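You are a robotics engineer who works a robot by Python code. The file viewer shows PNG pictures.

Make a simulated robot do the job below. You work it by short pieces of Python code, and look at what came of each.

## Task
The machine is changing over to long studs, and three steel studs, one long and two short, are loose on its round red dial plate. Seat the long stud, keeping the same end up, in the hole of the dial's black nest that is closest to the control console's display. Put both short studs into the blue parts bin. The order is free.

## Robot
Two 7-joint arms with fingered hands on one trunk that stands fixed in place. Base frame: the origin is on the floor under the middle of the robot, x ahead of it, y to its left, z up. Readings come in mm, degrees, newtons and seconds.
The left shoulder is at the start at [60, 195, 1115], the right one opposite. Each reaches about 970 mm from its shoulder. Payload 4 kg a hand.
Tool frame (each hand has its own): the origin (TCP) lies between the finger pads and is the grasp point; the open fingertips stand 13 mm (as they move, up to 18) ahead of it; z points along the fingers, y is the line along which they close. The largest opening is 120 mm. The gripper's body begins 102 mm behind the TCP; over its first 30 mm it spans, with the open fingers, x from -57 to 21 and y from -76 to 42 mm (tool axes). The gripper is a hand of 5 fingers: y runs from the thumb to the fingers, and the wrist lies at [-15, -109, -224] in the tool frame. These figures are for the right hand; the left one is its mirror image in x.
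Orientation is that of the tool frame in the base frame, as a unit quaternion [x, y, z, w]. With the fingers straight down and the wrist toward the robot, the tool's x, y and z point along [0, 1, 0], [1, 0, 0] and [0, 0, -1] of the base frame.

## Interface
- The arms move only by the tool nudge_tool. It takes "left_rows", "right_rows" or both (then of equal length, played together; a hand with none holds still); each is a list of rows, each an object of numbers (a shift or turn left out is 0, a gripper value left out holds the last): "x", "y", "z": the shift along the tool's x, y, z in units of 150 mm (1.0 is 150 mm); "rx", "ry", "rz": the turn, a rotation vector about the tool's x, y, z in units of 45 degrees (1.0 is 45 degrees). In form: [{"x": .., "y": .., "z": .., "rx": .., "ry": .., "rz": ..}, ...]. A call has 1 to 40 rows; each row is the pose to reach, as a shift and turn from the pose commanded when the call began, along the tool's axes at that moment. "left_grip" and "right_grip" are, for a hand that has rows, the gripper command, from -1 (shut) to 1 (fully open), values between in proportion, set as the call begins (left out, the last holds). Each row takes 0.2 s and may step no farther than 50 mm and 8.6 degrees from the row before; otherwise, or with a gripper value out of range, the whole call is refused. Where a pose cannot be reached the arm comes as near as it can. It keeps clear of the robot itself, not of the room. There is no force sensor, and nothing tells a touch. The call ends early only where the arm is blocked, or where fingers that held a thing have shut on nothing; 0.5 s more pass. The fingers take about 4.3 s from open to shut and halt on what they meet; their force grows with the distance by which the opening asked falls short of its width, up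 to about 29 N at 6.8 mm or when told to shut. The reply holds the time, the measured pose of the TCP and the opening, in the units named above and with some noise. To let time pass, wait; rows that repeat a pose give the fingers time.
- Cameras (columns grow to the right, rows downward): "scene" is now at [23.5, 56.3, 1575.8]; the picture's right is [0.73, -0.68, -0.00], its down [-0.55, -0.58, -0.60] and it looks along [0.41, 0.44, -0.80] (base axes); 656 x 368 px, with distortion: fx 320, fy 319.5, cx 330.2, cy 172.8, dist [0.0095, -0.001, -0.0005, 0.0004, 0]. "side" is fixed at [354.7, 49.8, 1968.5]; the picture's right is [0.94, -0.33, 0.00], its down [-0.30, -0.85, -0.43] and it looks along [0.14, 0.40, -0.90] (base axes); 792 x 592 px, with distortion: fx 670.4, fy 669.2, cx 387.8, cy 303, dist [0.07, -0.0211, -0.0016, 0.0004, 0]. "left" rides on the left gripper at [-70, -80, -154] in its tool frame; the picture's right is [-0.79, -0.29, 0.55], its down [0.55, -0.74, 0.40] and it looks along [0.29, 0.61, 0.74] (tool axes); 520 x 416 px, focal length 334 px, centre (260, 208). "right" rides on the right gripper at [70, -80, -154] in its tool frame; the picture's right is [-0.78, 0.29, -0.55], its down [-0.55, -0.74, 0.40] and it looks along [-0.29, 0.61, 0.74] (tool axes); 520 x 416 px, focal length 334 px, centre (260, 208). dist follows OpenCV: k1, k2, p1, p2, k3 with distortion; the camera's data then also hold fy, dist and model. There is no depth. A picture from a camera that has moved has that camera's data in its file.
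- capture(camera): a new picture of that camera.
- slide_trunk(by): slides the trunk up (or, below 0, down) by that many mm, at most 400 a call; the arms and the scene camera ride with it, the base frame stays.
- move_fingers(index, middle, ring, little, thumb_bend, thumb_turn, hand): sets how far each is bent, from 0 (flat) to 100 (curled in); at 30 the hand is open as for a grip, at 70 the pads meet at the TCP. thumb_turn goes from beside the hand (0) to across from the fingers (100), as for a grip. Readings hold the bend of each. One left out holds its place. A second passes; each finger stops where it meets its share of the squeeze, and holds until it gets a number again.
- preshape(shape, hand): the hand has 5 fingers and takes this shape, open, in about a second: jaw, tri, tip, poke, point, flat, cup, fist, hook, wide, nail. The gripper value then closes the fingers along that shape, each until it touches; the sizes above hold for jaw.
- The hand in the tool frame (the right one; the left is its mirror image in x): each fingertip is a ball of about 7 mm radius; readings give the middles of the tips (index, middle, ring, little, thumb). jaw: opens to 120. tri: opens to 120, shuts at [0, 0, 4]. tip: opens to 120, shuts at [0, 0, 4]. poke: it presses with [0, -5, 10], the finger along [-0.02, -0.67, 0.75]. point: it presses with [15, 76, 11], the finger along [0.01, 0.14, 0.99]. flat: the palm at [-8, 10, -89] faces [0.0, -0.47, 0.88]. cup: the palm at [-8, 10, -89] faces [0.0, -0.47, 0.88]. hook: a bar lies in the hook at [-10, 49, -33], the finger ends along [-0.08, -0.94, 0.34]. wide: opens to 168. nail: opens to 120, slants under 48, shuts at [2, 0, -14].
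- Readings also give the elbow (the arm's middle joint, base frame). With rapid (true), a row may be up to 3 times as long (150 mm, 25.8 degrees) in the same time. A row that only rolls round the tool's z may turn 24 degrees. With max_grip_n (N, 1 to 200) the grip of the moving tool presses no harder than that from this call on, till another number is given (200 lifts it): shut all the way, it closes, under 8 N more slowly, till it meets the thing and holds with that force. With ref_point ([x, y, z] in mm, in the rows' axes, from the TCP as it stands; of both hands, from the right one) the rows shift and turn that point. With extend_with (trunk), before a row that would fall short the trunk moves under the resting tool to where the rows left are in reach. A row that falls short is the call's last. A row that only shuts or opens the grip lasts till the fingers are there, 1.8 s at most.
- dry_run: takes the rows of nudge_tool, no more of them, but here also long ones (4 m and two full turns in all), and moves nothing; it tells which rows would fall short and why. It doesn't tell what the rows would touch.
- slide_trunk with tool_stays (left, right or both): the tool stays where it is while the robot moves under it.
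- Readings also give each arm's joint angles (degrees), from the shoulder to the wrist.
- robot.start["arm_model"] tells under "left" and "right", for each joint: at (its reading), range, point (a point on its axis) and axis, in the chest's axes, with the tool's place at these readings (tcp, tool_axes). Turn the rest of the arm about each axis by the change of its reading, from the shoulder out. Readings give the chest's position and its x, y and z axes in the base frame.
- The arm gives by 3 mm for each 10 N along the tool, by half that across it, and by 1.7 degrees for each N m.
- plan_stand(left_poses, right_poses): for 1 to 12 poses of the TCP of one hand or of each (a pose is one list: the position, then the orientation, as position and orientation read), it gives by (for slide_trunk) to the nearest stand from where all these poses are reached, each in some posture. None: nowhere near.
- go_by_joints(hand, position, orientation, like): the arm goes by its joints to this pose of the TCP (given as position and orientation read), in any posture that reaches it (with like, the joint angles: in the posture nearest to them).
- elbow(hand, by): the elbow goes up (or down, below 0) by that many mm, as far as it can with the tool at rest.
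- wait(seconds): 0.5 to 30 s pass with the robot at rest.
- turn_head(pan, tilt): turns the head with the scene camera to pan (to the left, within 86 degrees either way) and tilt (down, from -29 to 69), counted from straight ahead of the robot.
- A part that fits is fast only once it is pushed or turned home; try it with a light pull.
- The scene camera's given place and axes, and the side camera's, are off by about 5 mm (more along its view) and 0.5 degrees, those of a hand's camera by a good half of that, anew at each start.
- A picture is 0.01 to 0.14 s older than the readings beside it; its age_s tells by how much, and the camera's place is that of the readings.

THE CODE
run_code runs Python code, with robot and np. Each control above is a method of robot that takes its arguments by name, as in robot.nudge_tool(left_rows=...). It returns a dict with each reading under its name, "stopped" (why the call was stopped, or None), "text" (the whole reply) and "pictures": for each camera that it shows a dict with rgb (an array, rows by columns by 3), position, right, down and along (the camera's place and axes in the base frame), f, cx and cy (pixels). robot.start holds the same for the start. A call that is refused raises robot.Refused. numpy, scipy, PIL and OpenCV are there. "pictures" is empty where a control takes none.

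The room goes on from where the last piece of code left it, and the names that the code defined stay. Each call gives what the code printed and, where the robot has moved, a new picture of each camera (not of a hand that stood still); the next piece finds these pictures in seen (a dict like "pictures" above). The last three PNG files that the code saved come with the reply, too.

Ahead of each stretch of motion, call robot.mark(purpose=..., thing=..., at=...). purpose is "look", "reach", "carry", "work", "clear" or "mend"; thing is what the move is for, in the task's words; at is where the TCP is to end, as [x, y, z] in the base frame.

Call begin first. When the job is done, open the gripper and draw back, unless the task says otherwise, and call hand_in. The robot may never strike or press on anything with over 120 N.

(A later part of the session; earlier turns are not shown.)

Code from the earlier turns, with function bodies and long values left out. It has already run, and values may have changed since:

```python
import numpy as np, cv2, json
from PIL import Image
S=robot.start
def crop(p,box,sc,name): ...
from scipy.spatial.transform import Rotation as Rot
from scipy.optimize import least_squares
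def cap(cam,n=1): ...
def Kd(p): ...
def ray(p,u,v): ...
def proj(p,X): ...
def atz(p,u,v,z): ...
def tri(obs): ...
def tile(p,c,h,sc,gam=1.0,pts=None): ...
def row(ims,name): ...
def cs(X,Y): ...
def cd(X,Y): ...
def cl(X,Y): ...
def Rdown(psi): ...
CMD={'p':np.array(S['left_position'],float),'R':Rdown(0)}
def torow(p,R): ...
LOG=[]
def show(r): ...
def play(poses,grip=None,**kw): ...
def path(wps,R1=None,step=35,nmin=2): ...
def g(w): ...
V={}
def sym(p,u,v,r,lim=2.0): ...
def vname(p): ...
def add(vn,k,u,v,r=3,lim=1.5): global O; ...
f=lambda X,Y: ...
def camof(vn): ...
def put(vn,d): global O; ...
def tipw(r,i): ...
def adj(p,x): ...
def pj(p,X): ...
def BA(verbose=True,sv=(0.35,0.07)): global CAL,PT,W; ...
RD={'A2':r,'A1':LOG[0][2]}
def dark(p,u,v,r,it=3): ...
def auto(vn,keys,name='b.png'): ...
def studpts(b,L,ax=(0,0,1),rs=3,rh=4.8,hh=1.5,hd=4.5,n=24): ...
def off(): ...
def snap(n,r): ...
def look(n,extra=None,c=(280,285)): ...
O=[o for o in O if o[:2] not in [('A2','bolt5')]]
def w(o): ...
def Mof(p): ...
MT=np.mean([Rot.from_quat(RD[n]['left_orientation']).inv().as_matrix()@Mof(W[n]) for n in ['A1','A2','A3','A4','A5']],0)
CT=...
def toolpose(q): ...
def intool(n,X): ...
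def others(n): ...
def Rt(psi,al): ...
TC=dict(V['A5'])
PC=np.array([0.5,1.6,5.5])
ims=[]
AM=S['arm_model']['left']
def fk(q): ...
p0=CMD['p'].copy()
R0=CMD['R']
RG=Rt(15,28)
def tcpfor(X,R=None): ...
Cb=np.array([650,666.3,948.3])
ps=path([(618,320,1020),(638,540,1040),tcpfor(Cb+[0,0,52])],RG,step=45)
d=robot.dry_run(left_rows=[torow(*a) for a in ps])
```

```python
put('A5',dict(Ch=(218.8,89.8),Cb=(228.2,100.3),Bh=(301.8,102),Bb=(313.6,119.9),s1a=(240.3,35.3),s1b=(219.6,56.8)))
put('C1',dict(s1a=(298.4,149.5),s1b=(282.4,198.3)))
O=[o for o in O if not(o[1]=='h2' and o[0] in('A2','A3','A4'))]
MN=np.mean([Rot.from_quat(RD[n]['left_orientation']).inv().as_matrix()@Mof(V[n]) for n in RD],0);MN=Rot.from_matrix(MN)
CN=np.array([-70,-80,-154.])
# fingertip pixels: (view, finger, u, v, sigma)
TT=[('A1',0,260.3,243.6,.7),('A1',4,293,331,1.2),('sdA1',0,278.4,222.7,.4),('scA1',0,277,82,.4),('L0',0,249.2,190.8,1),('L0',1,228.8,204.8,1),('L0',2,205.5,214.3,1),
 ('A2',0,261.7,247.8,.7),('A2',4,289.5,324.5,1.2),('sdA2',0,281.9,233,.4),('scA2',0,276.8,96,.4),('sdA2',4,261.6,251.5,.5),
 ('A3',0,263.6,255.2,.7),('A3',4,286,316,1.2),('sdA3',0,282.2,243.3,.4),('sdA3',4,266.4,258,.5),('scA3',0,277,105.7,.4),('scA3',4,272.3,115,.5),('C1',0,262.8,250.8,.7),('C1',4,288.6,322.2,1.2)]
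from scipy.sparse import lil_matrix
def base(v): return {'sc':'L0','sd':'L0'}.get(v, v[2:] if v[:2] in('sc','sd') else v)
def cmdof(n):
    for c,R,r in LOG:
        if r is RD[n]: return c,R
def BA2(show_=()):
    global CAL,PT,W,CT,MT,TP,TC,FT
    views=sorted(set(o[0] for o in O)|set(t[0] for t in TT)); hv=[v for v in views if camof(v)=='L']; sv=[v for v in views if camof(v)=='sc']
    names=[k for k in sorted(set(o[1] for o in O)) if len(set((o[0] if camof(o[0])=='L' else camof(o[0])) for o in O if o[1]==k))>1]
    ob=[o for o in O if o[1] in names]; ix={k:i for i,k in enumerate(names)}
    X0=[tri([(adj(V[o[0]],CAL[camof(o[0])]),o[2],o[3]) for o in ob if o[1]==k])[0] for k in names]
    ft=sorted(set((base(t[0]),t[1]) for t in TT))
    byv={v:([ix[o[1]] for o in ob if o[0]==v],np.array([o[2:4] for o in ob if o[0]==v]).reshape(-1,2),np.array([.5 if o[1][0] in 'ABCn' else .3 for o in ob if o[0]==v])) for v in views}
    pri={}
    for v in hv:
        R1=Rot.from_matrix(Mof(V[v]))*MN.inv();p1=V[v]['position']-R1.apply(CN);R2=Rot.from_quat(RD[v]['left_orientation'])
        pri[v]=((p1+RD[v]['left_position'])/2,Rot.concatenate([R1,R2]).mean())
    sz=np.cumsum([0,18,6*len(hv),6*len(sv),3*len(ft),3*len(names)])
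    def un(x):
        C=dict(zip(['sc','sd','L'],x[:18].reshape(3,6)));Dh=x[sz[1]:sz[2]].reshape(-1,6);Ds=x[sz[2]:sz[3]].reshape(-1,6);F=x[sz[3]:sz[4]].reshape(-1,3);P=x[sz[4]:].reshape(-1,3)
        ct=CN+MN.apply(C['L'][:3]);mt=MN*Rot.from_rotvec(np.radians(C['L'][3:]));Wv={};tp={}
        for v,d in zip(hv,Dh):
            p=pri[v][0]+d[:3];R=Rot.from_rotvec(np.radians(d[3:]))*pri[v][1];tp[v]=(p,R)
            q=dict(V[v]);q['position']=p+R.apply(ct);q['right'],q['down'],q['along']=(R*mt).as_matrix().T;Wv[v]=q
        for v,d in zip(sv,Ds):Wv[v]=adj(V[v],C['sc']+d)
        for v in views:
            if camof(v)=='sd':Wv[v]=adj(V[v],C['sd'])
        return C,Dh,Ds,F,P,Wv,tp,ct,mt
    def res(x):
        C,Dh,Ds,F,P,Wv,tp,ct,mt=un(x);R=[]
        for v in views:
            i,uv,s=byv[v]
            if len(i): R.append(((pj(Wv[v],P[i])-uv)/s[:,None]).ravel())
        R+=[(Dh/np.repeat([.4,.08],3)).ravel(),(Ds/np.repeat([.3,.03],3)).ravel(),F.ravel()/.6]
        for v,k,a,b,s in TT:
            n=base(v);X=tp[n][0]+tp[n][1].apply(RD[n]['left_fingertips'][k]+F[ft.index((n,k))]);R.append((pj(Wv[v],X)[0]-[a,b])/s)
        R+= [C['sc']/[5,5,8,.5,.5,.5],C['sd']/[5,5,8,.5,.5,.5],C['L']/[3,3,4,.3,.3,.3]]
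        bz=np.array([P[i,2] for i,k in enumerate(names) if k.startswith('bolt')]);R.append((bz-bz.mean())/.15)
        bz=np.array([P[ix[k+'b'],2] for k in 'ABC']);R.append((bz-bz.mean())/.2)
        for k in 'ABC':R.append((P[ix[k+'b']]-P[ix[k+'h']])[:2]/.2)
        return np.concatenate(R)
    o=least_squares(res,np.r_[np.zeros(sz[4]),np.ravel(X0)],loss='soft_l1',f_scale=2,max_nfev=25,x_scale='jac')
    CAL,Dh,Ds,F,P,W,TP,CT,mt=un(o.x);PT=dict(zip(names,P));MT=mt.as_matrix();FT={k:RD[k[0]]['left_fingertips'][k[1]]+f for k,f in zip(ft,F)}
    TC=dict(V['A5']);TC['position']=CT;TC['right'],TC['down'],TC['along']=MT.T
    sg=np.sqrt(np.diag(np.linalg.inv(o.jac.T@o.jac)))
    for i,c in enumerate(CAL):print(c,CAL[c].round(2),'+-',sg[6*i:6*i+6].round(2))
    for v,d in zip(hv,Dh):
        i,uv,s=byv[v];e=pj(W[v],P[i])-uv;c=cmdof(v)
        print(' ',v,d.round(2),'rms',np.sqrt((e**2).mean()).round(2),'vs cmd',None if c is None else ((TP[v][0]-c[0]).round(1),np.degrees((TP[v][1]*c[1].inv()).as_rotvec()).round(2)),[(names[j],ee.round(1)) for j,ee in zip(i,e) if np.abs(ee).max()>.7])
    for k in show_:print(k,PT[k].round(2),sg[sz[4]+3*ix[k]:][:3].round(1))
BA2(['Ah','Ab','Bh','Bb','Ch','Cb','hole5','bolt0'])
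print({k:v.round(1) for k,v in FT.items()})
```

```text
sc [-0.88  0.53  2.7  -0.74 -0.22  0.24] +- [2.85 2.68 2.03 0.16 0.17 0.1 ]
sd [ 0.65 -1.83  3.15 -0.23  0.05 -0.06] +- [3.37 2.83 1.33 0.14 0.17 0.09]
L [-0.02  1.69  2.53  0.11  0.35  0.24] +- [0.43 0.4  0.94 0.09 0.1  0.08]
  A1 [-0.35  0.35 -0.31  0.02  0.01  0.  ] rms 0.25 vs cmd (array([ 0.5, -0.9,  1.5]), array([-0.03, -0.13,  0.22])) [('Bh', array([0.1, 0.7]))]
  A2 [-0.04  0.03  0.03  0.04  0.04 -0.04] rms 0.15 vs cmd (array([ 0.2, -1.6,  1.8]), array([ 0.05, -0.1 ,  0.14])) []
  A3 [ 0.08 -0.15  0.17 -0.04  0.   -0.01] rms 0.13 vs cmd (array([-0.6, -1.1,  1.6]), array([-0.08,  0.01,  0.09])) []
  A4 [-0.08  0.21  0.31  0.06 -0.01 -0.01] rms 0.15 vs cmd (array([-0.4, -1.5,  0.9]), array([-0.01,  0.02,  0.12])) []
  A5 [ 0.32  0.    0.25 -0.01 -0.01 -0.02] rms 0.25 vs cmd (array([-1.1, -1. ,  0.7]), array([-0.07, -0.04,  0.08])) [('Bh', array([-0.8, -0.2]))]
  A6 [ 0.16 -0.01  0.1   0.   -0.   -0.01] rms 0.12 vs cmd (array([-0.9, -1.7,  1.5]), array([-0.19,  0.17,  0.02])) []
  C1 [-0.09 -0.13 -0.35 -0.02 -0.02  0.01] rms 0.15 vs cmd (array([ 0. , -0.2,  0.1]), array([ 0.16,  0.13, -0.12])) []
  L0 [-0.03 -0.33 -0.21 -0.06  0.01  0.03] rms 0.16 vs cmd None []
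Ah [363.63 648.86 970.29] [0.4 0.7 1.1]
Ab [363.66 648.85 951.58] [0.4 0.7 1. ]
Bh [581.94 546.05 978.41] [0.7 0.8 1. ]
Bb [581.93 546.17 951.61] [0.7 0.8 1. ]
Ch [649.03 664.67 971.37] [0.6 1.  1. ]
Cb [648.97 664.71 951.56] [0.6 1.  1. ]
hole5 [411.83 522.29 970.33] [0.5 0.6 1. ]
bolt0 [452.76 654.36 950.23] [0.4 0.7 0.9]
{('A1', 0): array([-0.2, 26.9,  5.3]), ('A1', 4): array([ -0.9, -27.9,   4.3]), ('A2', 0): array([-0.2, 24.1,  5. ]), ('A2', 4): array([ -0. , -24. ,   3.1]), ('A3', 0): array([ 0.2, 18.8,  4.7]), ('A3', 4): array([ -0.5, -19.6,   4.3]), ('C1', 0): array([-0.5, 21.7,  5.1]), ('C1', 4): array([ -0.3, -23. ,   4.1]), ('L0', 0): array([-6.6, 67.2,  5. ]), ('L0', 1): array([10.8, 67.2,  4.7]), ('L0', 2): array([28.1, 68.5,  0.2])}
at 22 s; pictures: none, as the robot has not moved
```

```python
X,e=tri([(W['A4'],263.3,277.3),(adj(V['sdA4'],CAL['sd']),274.6,247.7)]);print('A head held',X,e,TP['A4'][1].inv().apply(X-TP['A4'][0]),'before',TP['A4'][1].inv().apply(PT['Ah']-TP['A4'][0]))
PC=np.array([0,0.1,4.0])
Cb=PT['Cb'].copy()
r=play(path([tcpfor(Cb+[0,0,11])-[0,-0.2,0.1]],step=16),grip=g(20))
snap('C2',r)
def inhand(n,X,tp): return tp[1].inv().apply(X-tp[0])
tp=(CMD['p']+[0,-.2,.1],Rot.from_rotvec(np.radians([.16,.13,-.12]))*CMD['R'])
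row([tile(V['C2'],(280,283),42,14,.7,pj(TC,np.vstack([inhand('C2',studpts(Cb,18,rs=2.7),tp),PC,r['left_fingertips'][0],r['left_fingertips'][4]])))],'a.png')
```

```text
A head held [365.65413216 650.69216933 970.62669141] [array([-0.3,  0.1]), array([0.1, 0.1])] [ 0.22379316  0.89625626 -5.60133424] before [-0.34230707 -1.77066215 -5.2663561 ]
t 23.2 stop None cmd [649.4 663.1 966. ] pos [648.7, 661.4, 967.4] roterr [ 0.21  0.16 -0.06] w 20.0
  tips [[-1.3, 17.5, 5.1], [7.7, -7.9, -56.5], [24.0, -10.0, -65.9], [37.3, -10.9, -72.8], [-0.1, -17.9, 4.1]] bend [63.0, 93.0, 95.0, 96.0, 64.0, 100.0] elbow [259.7, 400.7, 1323.3] chest [0.8, 0.3, 1114.8]
at 23 s; pictures: scene, left, side, a.png
```

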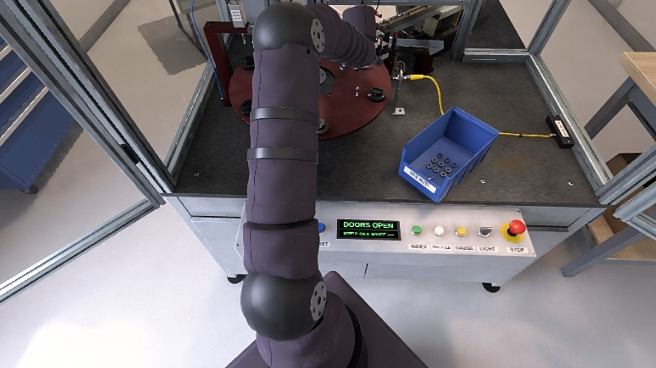

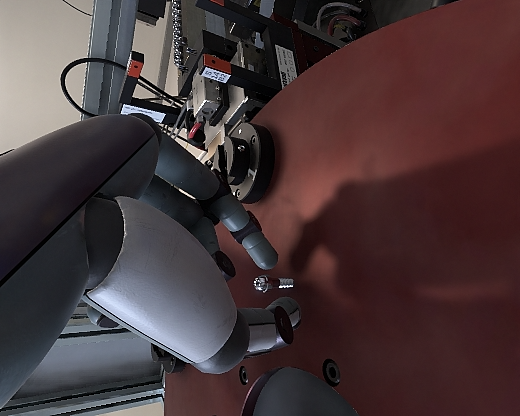

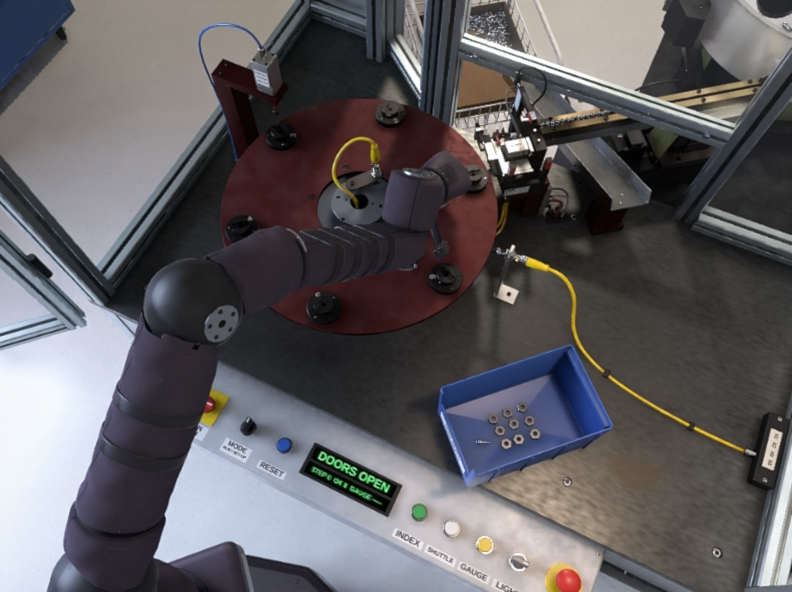

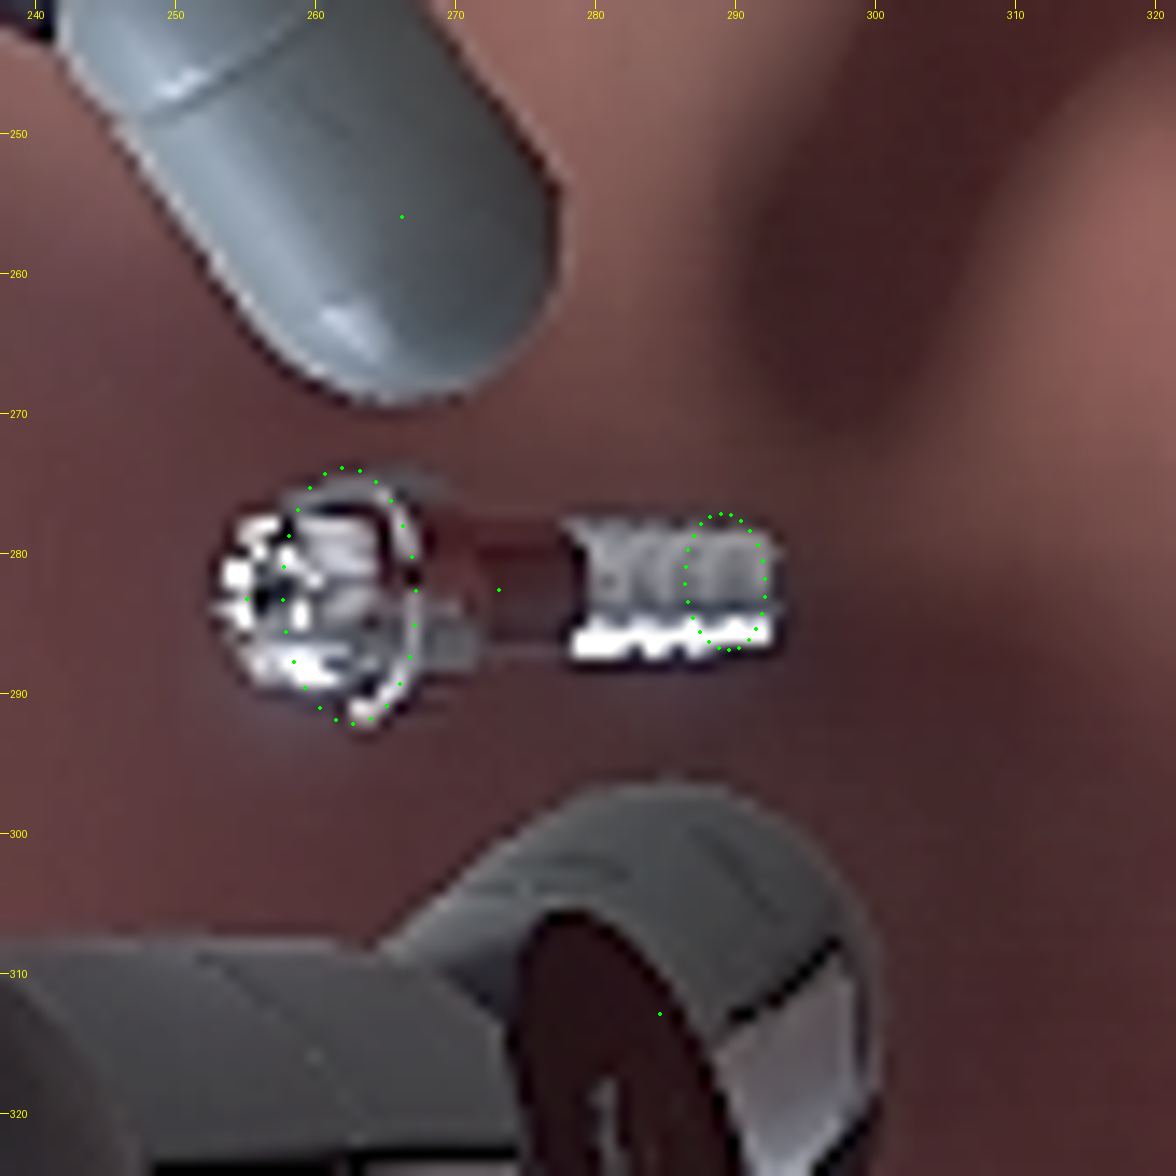

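```python
p=cap('left',30)
def enh(p,box,sc_):
    a=p['rgb'][box[1]:box[3],box[0]:box[2]].astype(float);m=np.median(a.reshape(-1,3),0)
    a=np.clip(128+(a-m)*5,0,255).astype(np.uint8)
    return Image.fromarray(a).resize((a.shape[1]*sc_,a.shape[0]*sc_),Image.LANCZOS)
row([enh(p,(246,266,300,300),16),enh(V['C1'],(302,264,348,298),16)],'a.png')
row([enh(V['A3'],(254,264,296,298),16),enh(V['A5'],(290,92,324,126),16)],'b.png')
row([tile(V['C1'],(214,55),26,14,.7),tile(V['sdC1'],(483,442),16,20,.8)],'c.png')
```

```text
at 23 s; pictures: a.png, b.png, c.png
```

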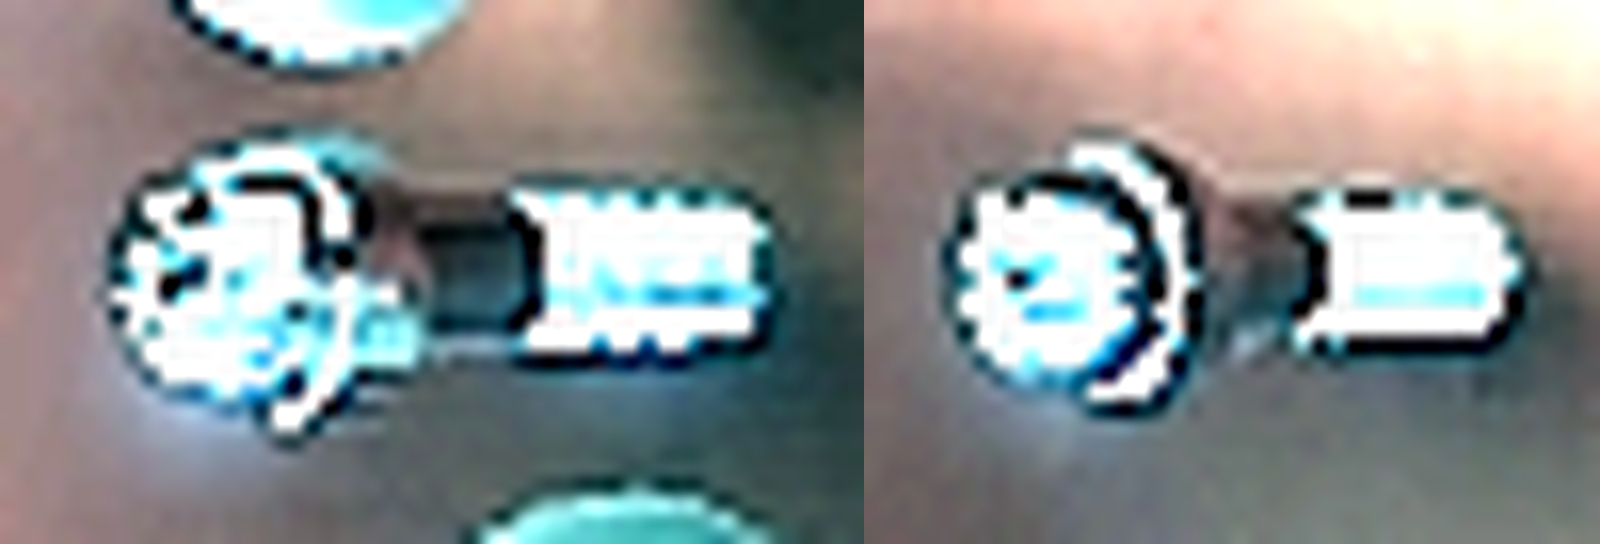

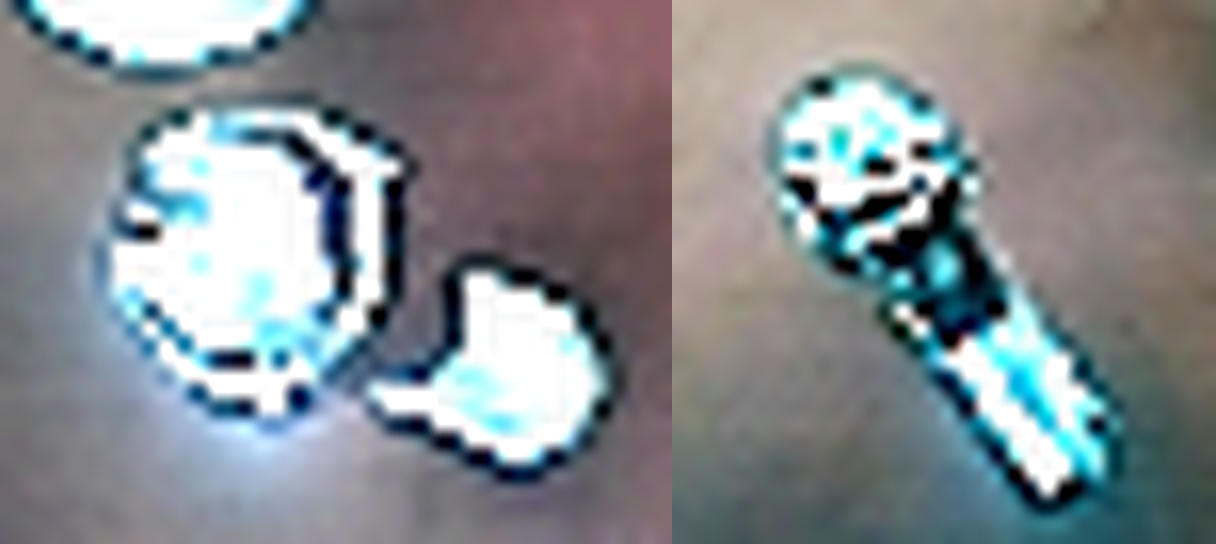

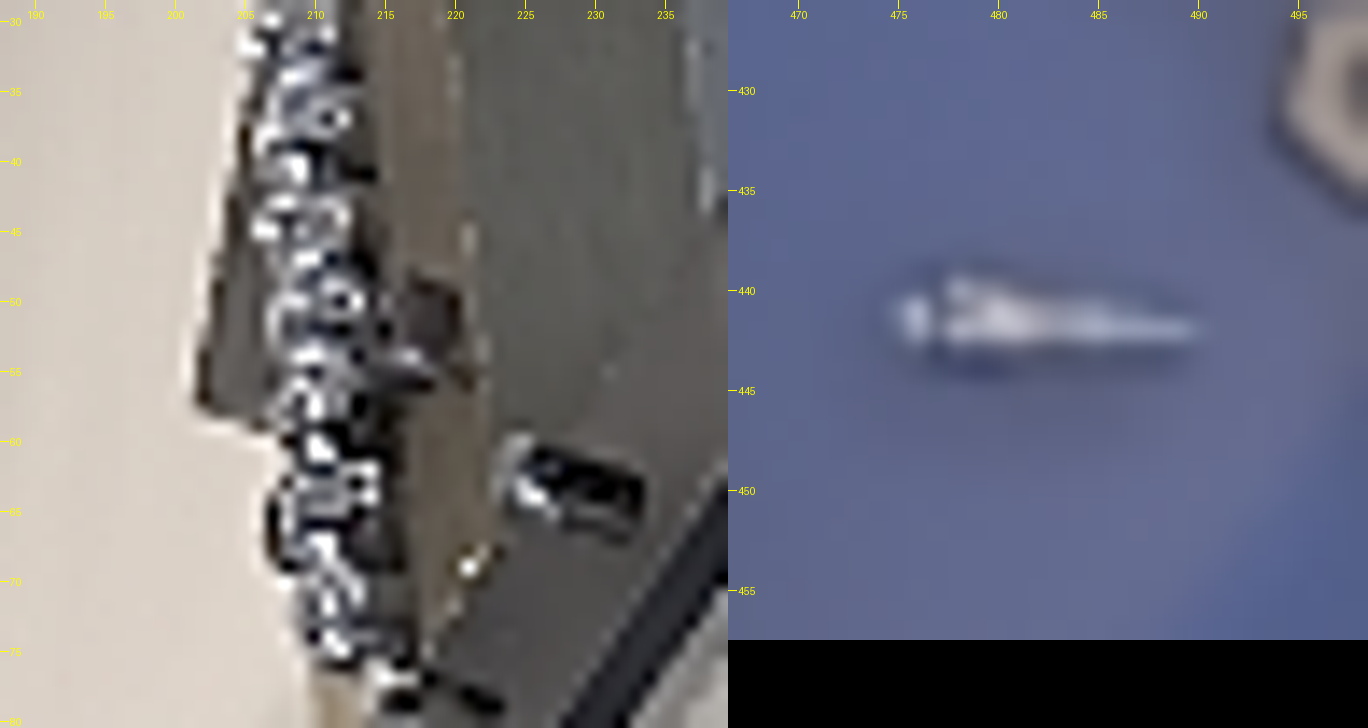

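```python
p1=CMD['p']+[0,0,-1.3]
r=play([(p1,CMD['R'])]*5,grip=-1,max_grip_n=7)
snap('C3',r)
tp=(CMD['p']+[0,-.2,.1],Rot.from_rotvec(np.radians([.16,.13,-.12]))*CMD['R'])
row([tile(V['C3'],(278,283),32,18,.7,pj(TC,np.vstack([inhand('C2',studpts(Cb,18,rs=2.7),tp),PC,r['left_fingertips'][0],r['left_fingertips'][4]])))],'a.png')
```

```text
t 24.8 stop None cmd [649.4 663.1 964.7] pos [648.5, 661.8, 965.7] roterr [ 0.21  0.16 -0.06] w 0.9
  tips [[-0.6, 4.2, 4.1], [8.0, -7.1, -61.9], [24.1, -8.6, -72.5], [37.0, -9.3, -77.3], [0.1, -7.3, 3.5]] bend [71.0, 96.0, 98.0, 99.0, 71.0, 100.0] elbow [259.7, 400.7, 1323.3] chest [0.8, 0.3, 1114.8]
at 25 s; pictures: scene, left, side, a.png
```

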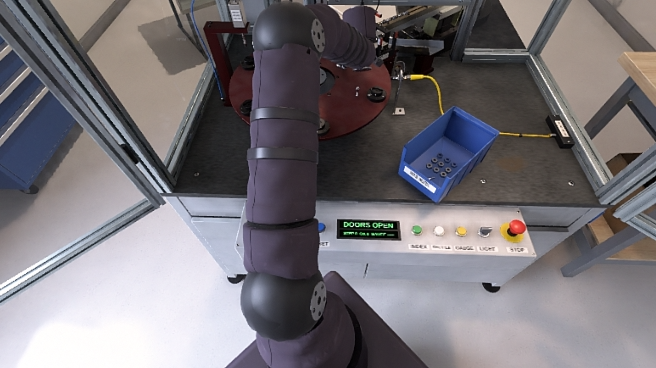

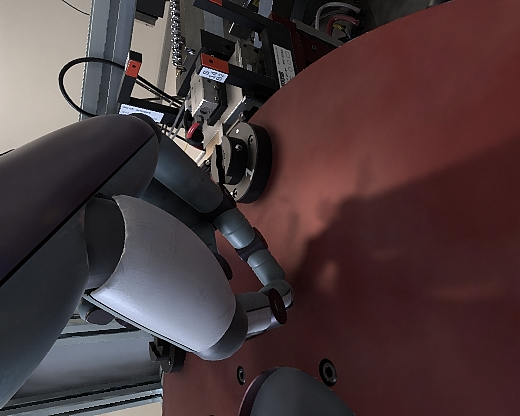

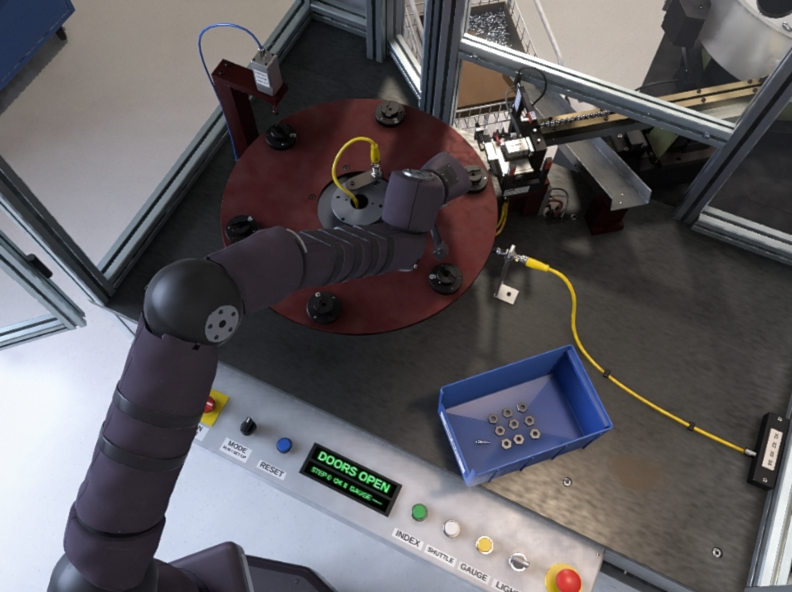

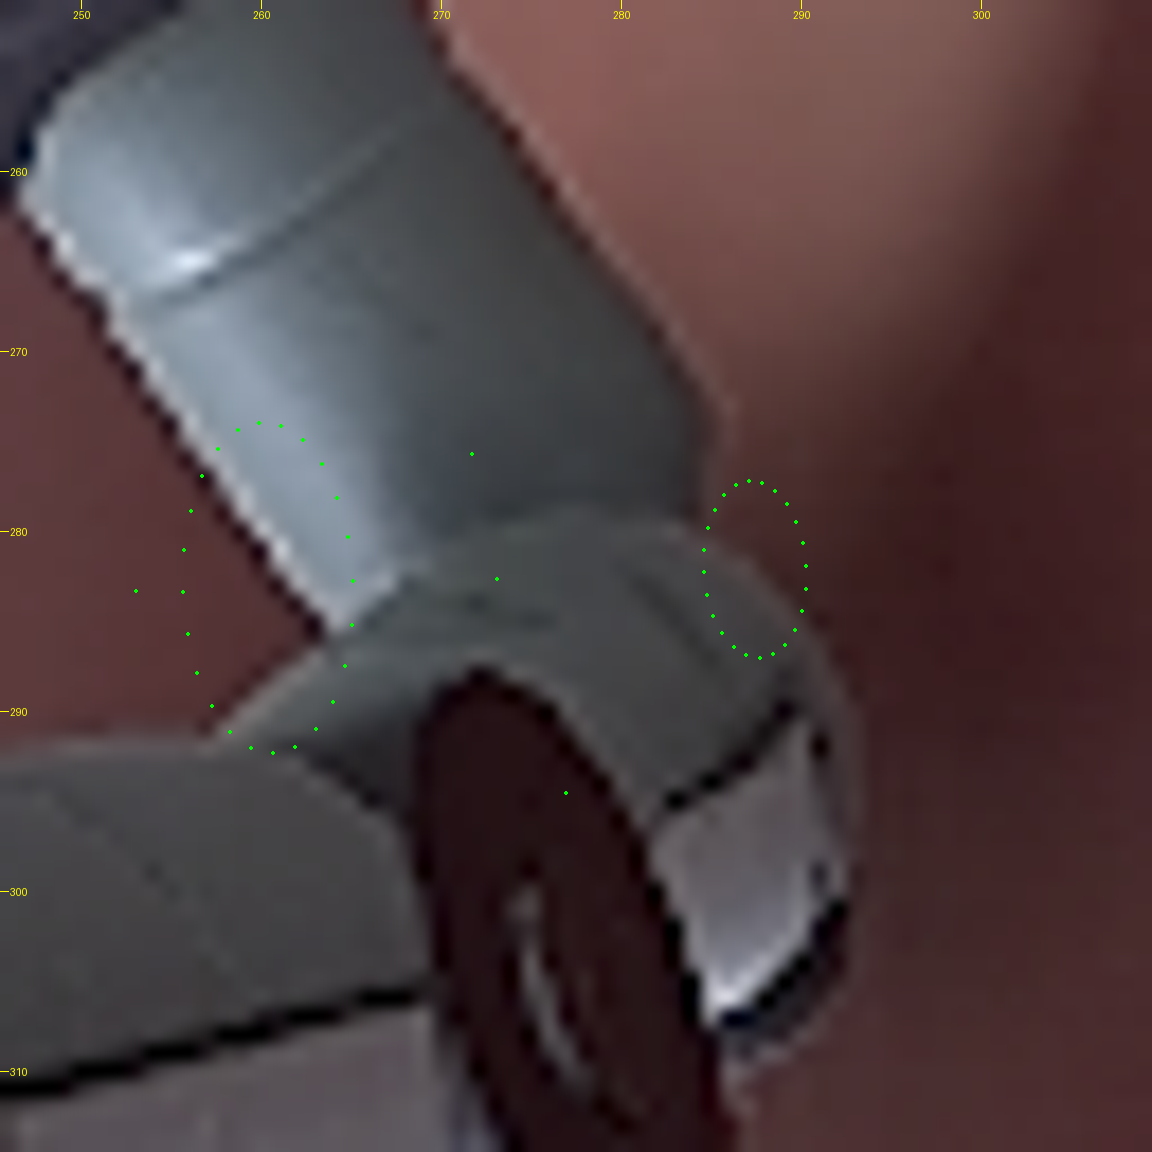

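```python
def diff(a,b,name,s=2):
    d=np.abs(a['rgb'].astype(float)-b['rgb']).max(2)
    im=np.clip(b['rgb']*.45+np.stack([d*0,d*6,d*0],2),0,255).astype(np.uint8)
    Image.fromarray(im).resize((int(im.shape[1]*s),int(im.shape[0]*s))).save(name)
diff(V['sdC2'],V['sdC3'],'a.png');diff(V['scC2'],V['scC3'],'b.png',2.4)
Image.fromarray((255*(V['C3']['rgb']/255)**.6).astype(np.uint8)).resize((1300,1040),Image.BICUBIC).save('c.png')
print(r['text'])
```

```text
time: 24.8
left_position: [648.5, 661.8, 965.7]
left_orientation: [0.591, 0.769, 0.148, -0.194]
left_grip_width: 0.9
left_shape: tip
left_bend: [71.0, 96.0, 98.0, 99.0, 71.0, 100.0]
left_fingertips: [[-0.6, 4.2, 4.1], [8.0, -7.1, -61.9], [24.1, -8.6, -72.5], [37.0, -9.3, -77.3], [0.1, -7.3, 3.5]]
left_joint angles: [31.2, 35.5, 0.0, 85.1, -88.2, 22.0, 43.7]
left_elbow: [259.7, 400.7, 1323.3]
right_position: [575.7, -195.3, 1097.2]
right_orientation: [0.707, 0.708, -0.001, 0.0]
right_grip_width: 119.6
right_shape: jaw
right_bend: [30.0, 30.0, 30.0, 30.0, 30.0, 97.0]
right_fingertips: [[6.5, 67.3, 4.4], [-10.7, 67.7, 5.2], [-28.0, 68.6, 0.1], [-43.5, 68.8, -17.8], [0.1, -66.8, 2.1]]
right_joint angles: [-17.2, 6.2, -4.6, 122.2, -56.2, 28.2, 51.4]
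right_elbow: [131.6, -295.8, 1447.9]
left joints allow a turn about the tool's z of: [0.0, -110.0]
trunk travel left (down, up): [-537.0, 53.0]
chest position: [0.8, 0.3, 1114.8]
chest axes: [[1.0, 0.0, -0.0019], [0.0, 1.0, -0.0008], [0.0019, 0.0008, 1.0]]
head pan, tilt: [46.9, 52.9]
at 25 s; pictures: a.png, b.png, c.png
```

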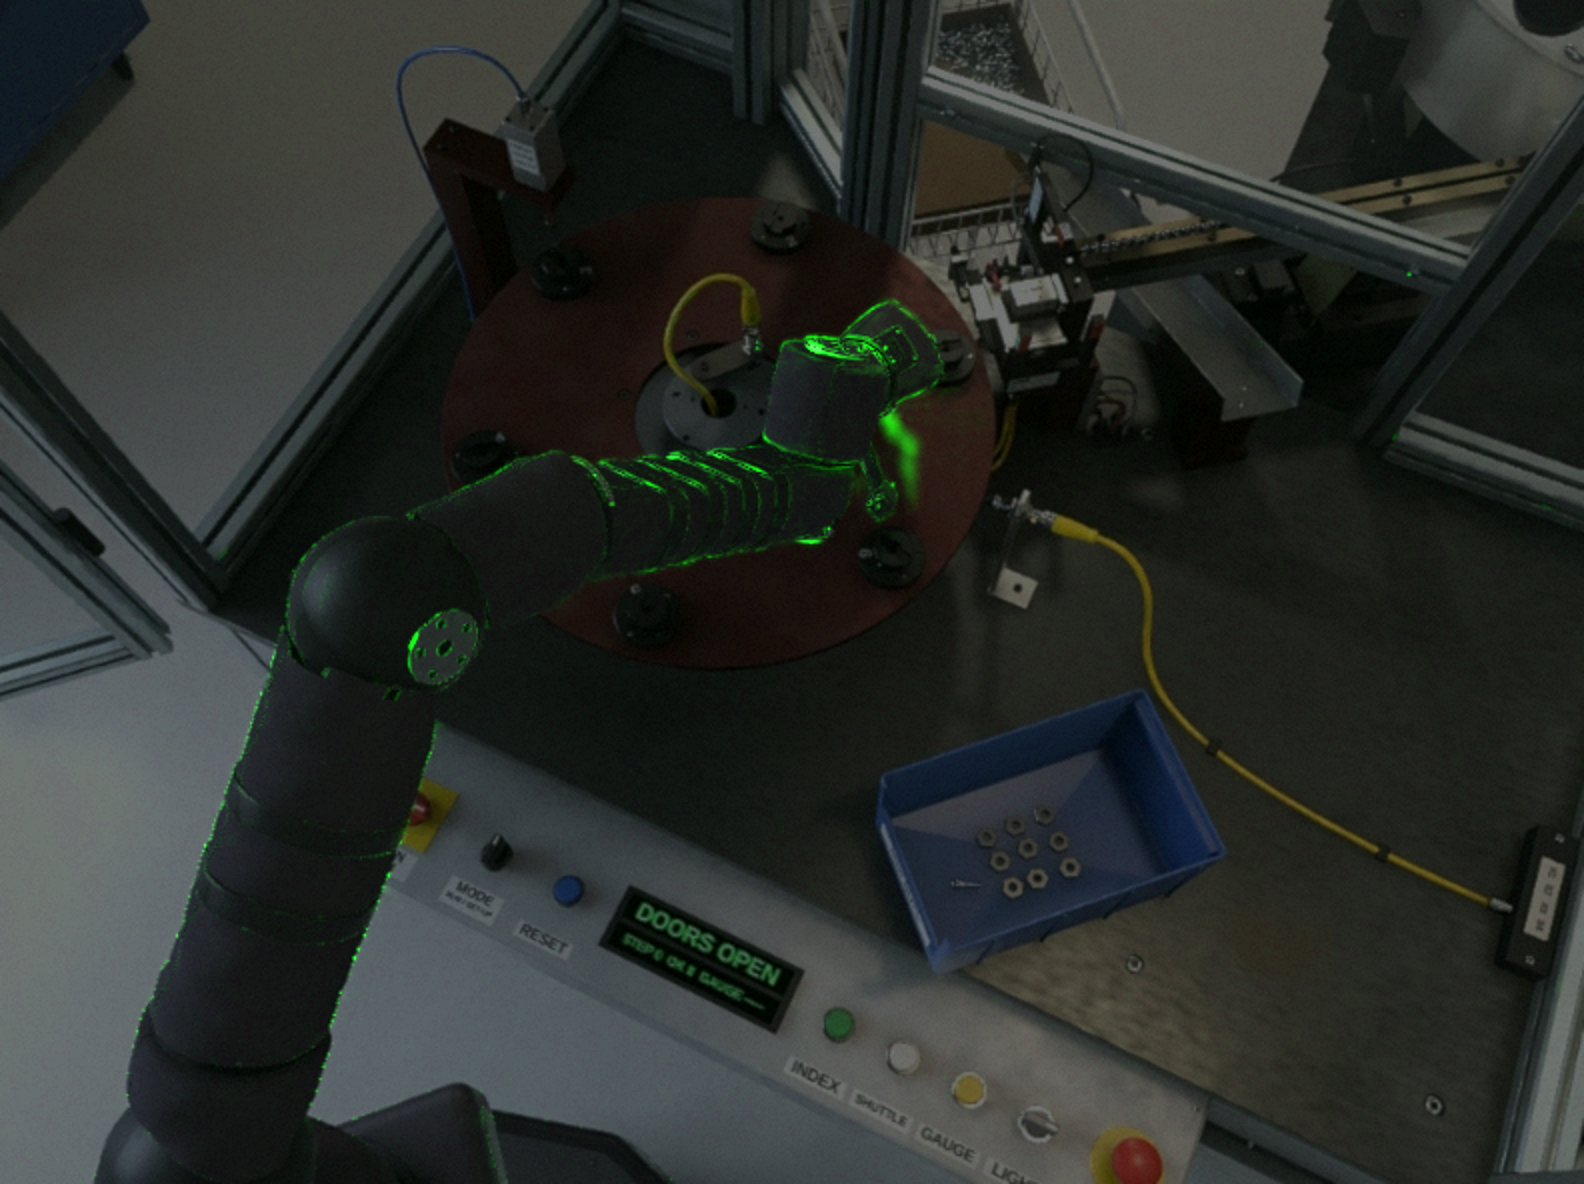

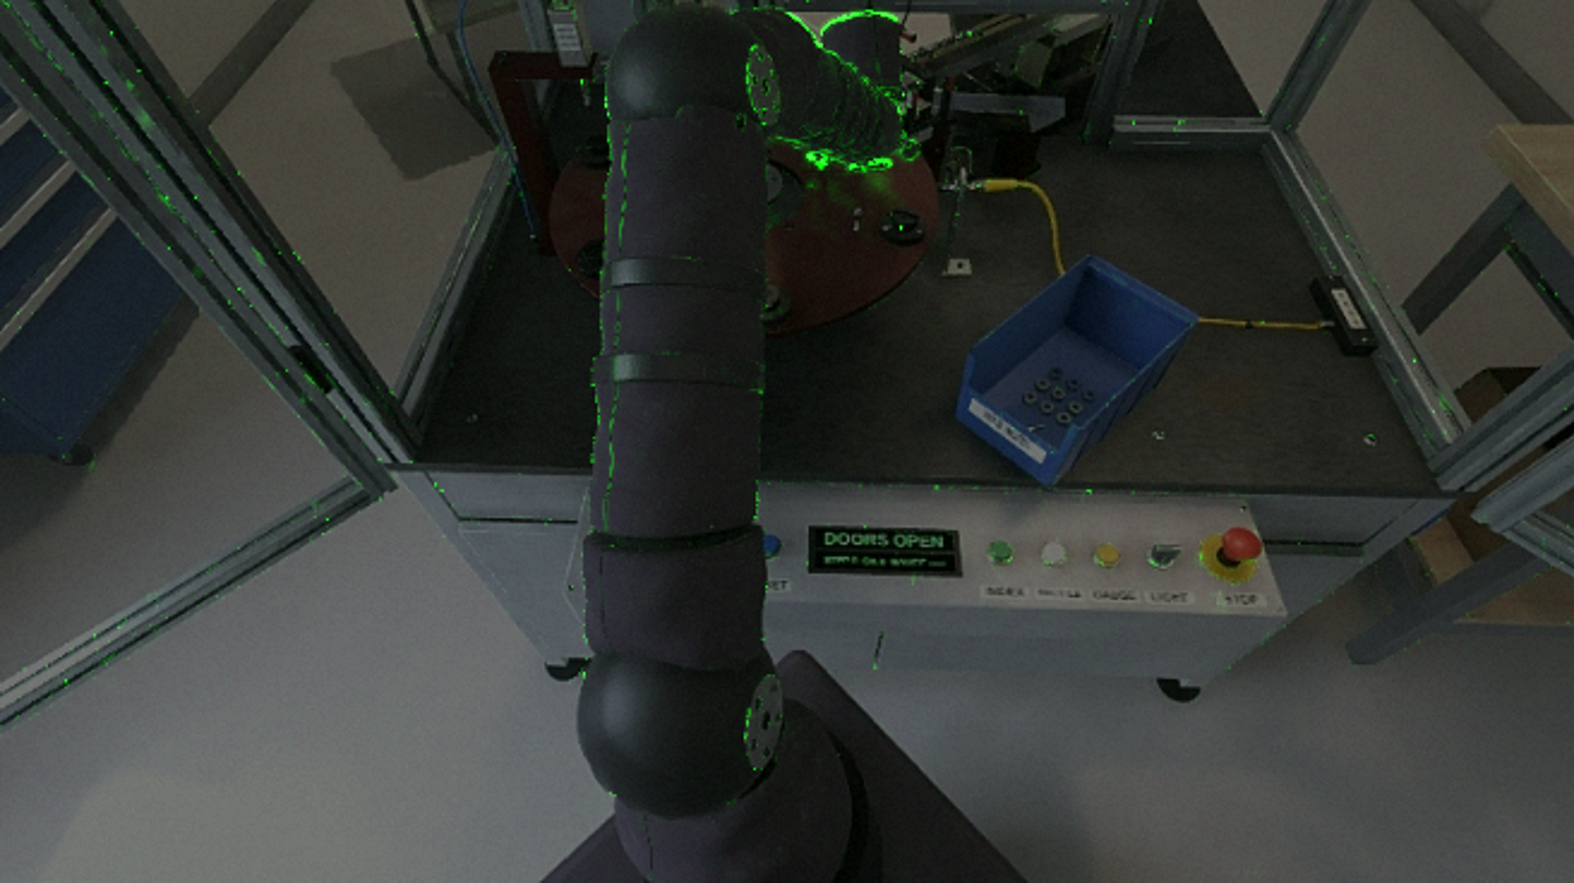

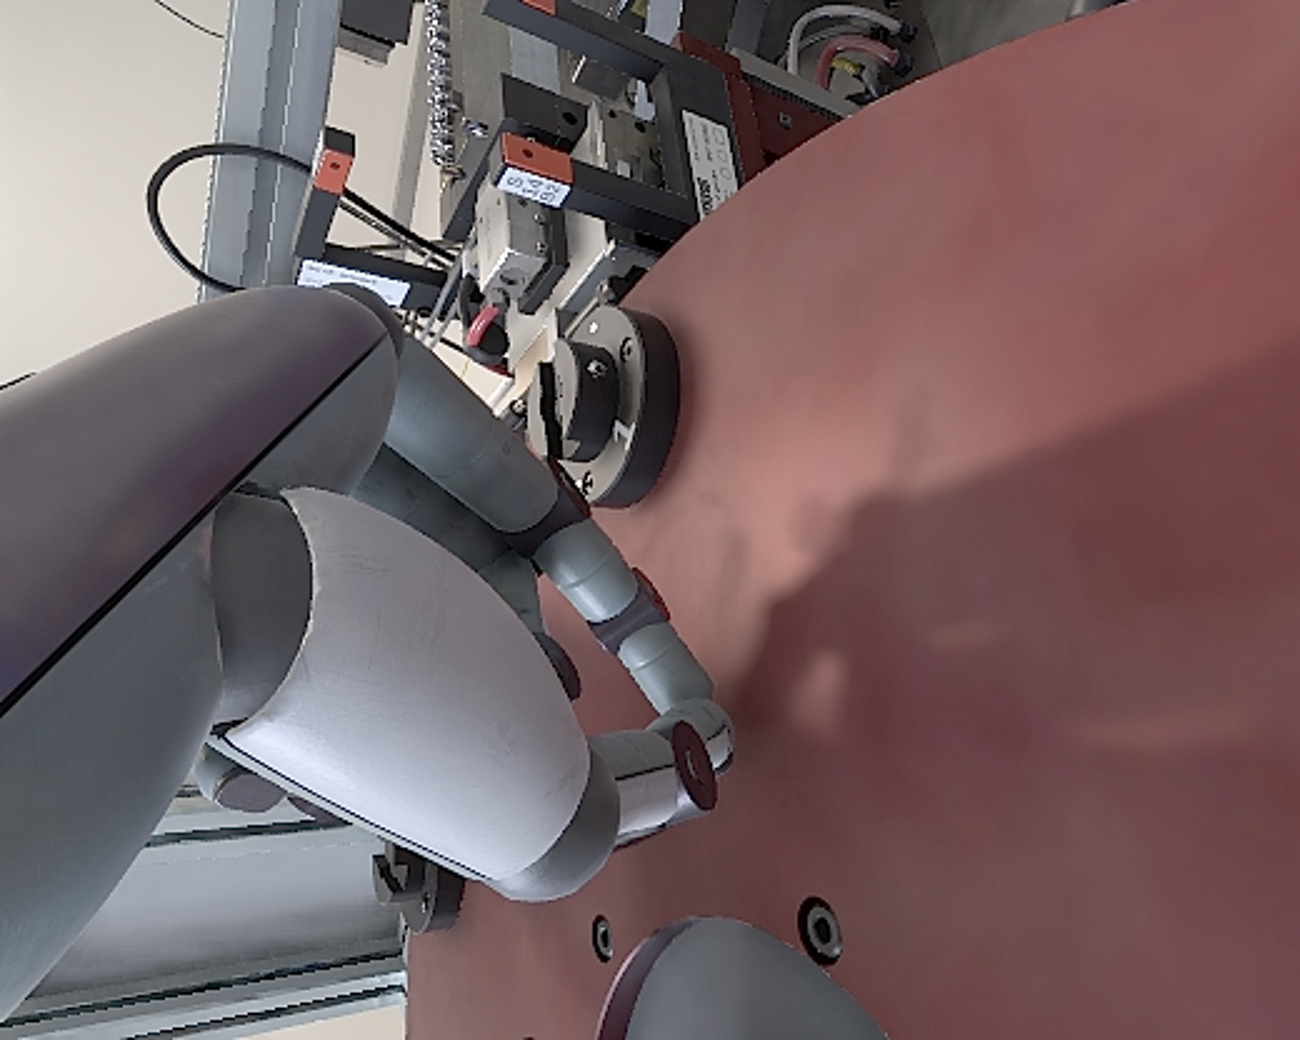

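```python
robot.mark(purpose='mend',thing='second short stud',at=list((CMD['p']+[0,0,55]).round()))
r=play(path([CMD['p']+[0,0,55]],step=22))
snap('C4',r)
Image.fromarray((255*(V['C4']['rgb']/255)**.6).astype(np.uint8)).resize((1300,1040),Image.BICUBIC).save('c.png')
diff(V['sdC1'],V['sdC4'],'a.png')
```

```text
t 26.2 stop None cmd [ 649.4  663.1 1019.7] pos [648.7, 662.6, 1020.4] roterr [ 0.21  0.16 -0.06] w 0.1
  tips [[-0.3, 4.1, 4.8], [8.4, -7.2, -62.9], [24.1, -8.6, -72.5], [36.6, -8.8, -79.2], [-0.1, -7.1, 4.2]] bend [70.0, 97.0, 99.0, 100.0, 70.0, 100.0] elbow [248.2, 394.3, 1337.6] chest [0.8, 0.3, 1114.8]
at 26 s; pictures: scene, left, side, c.png, a.png
```

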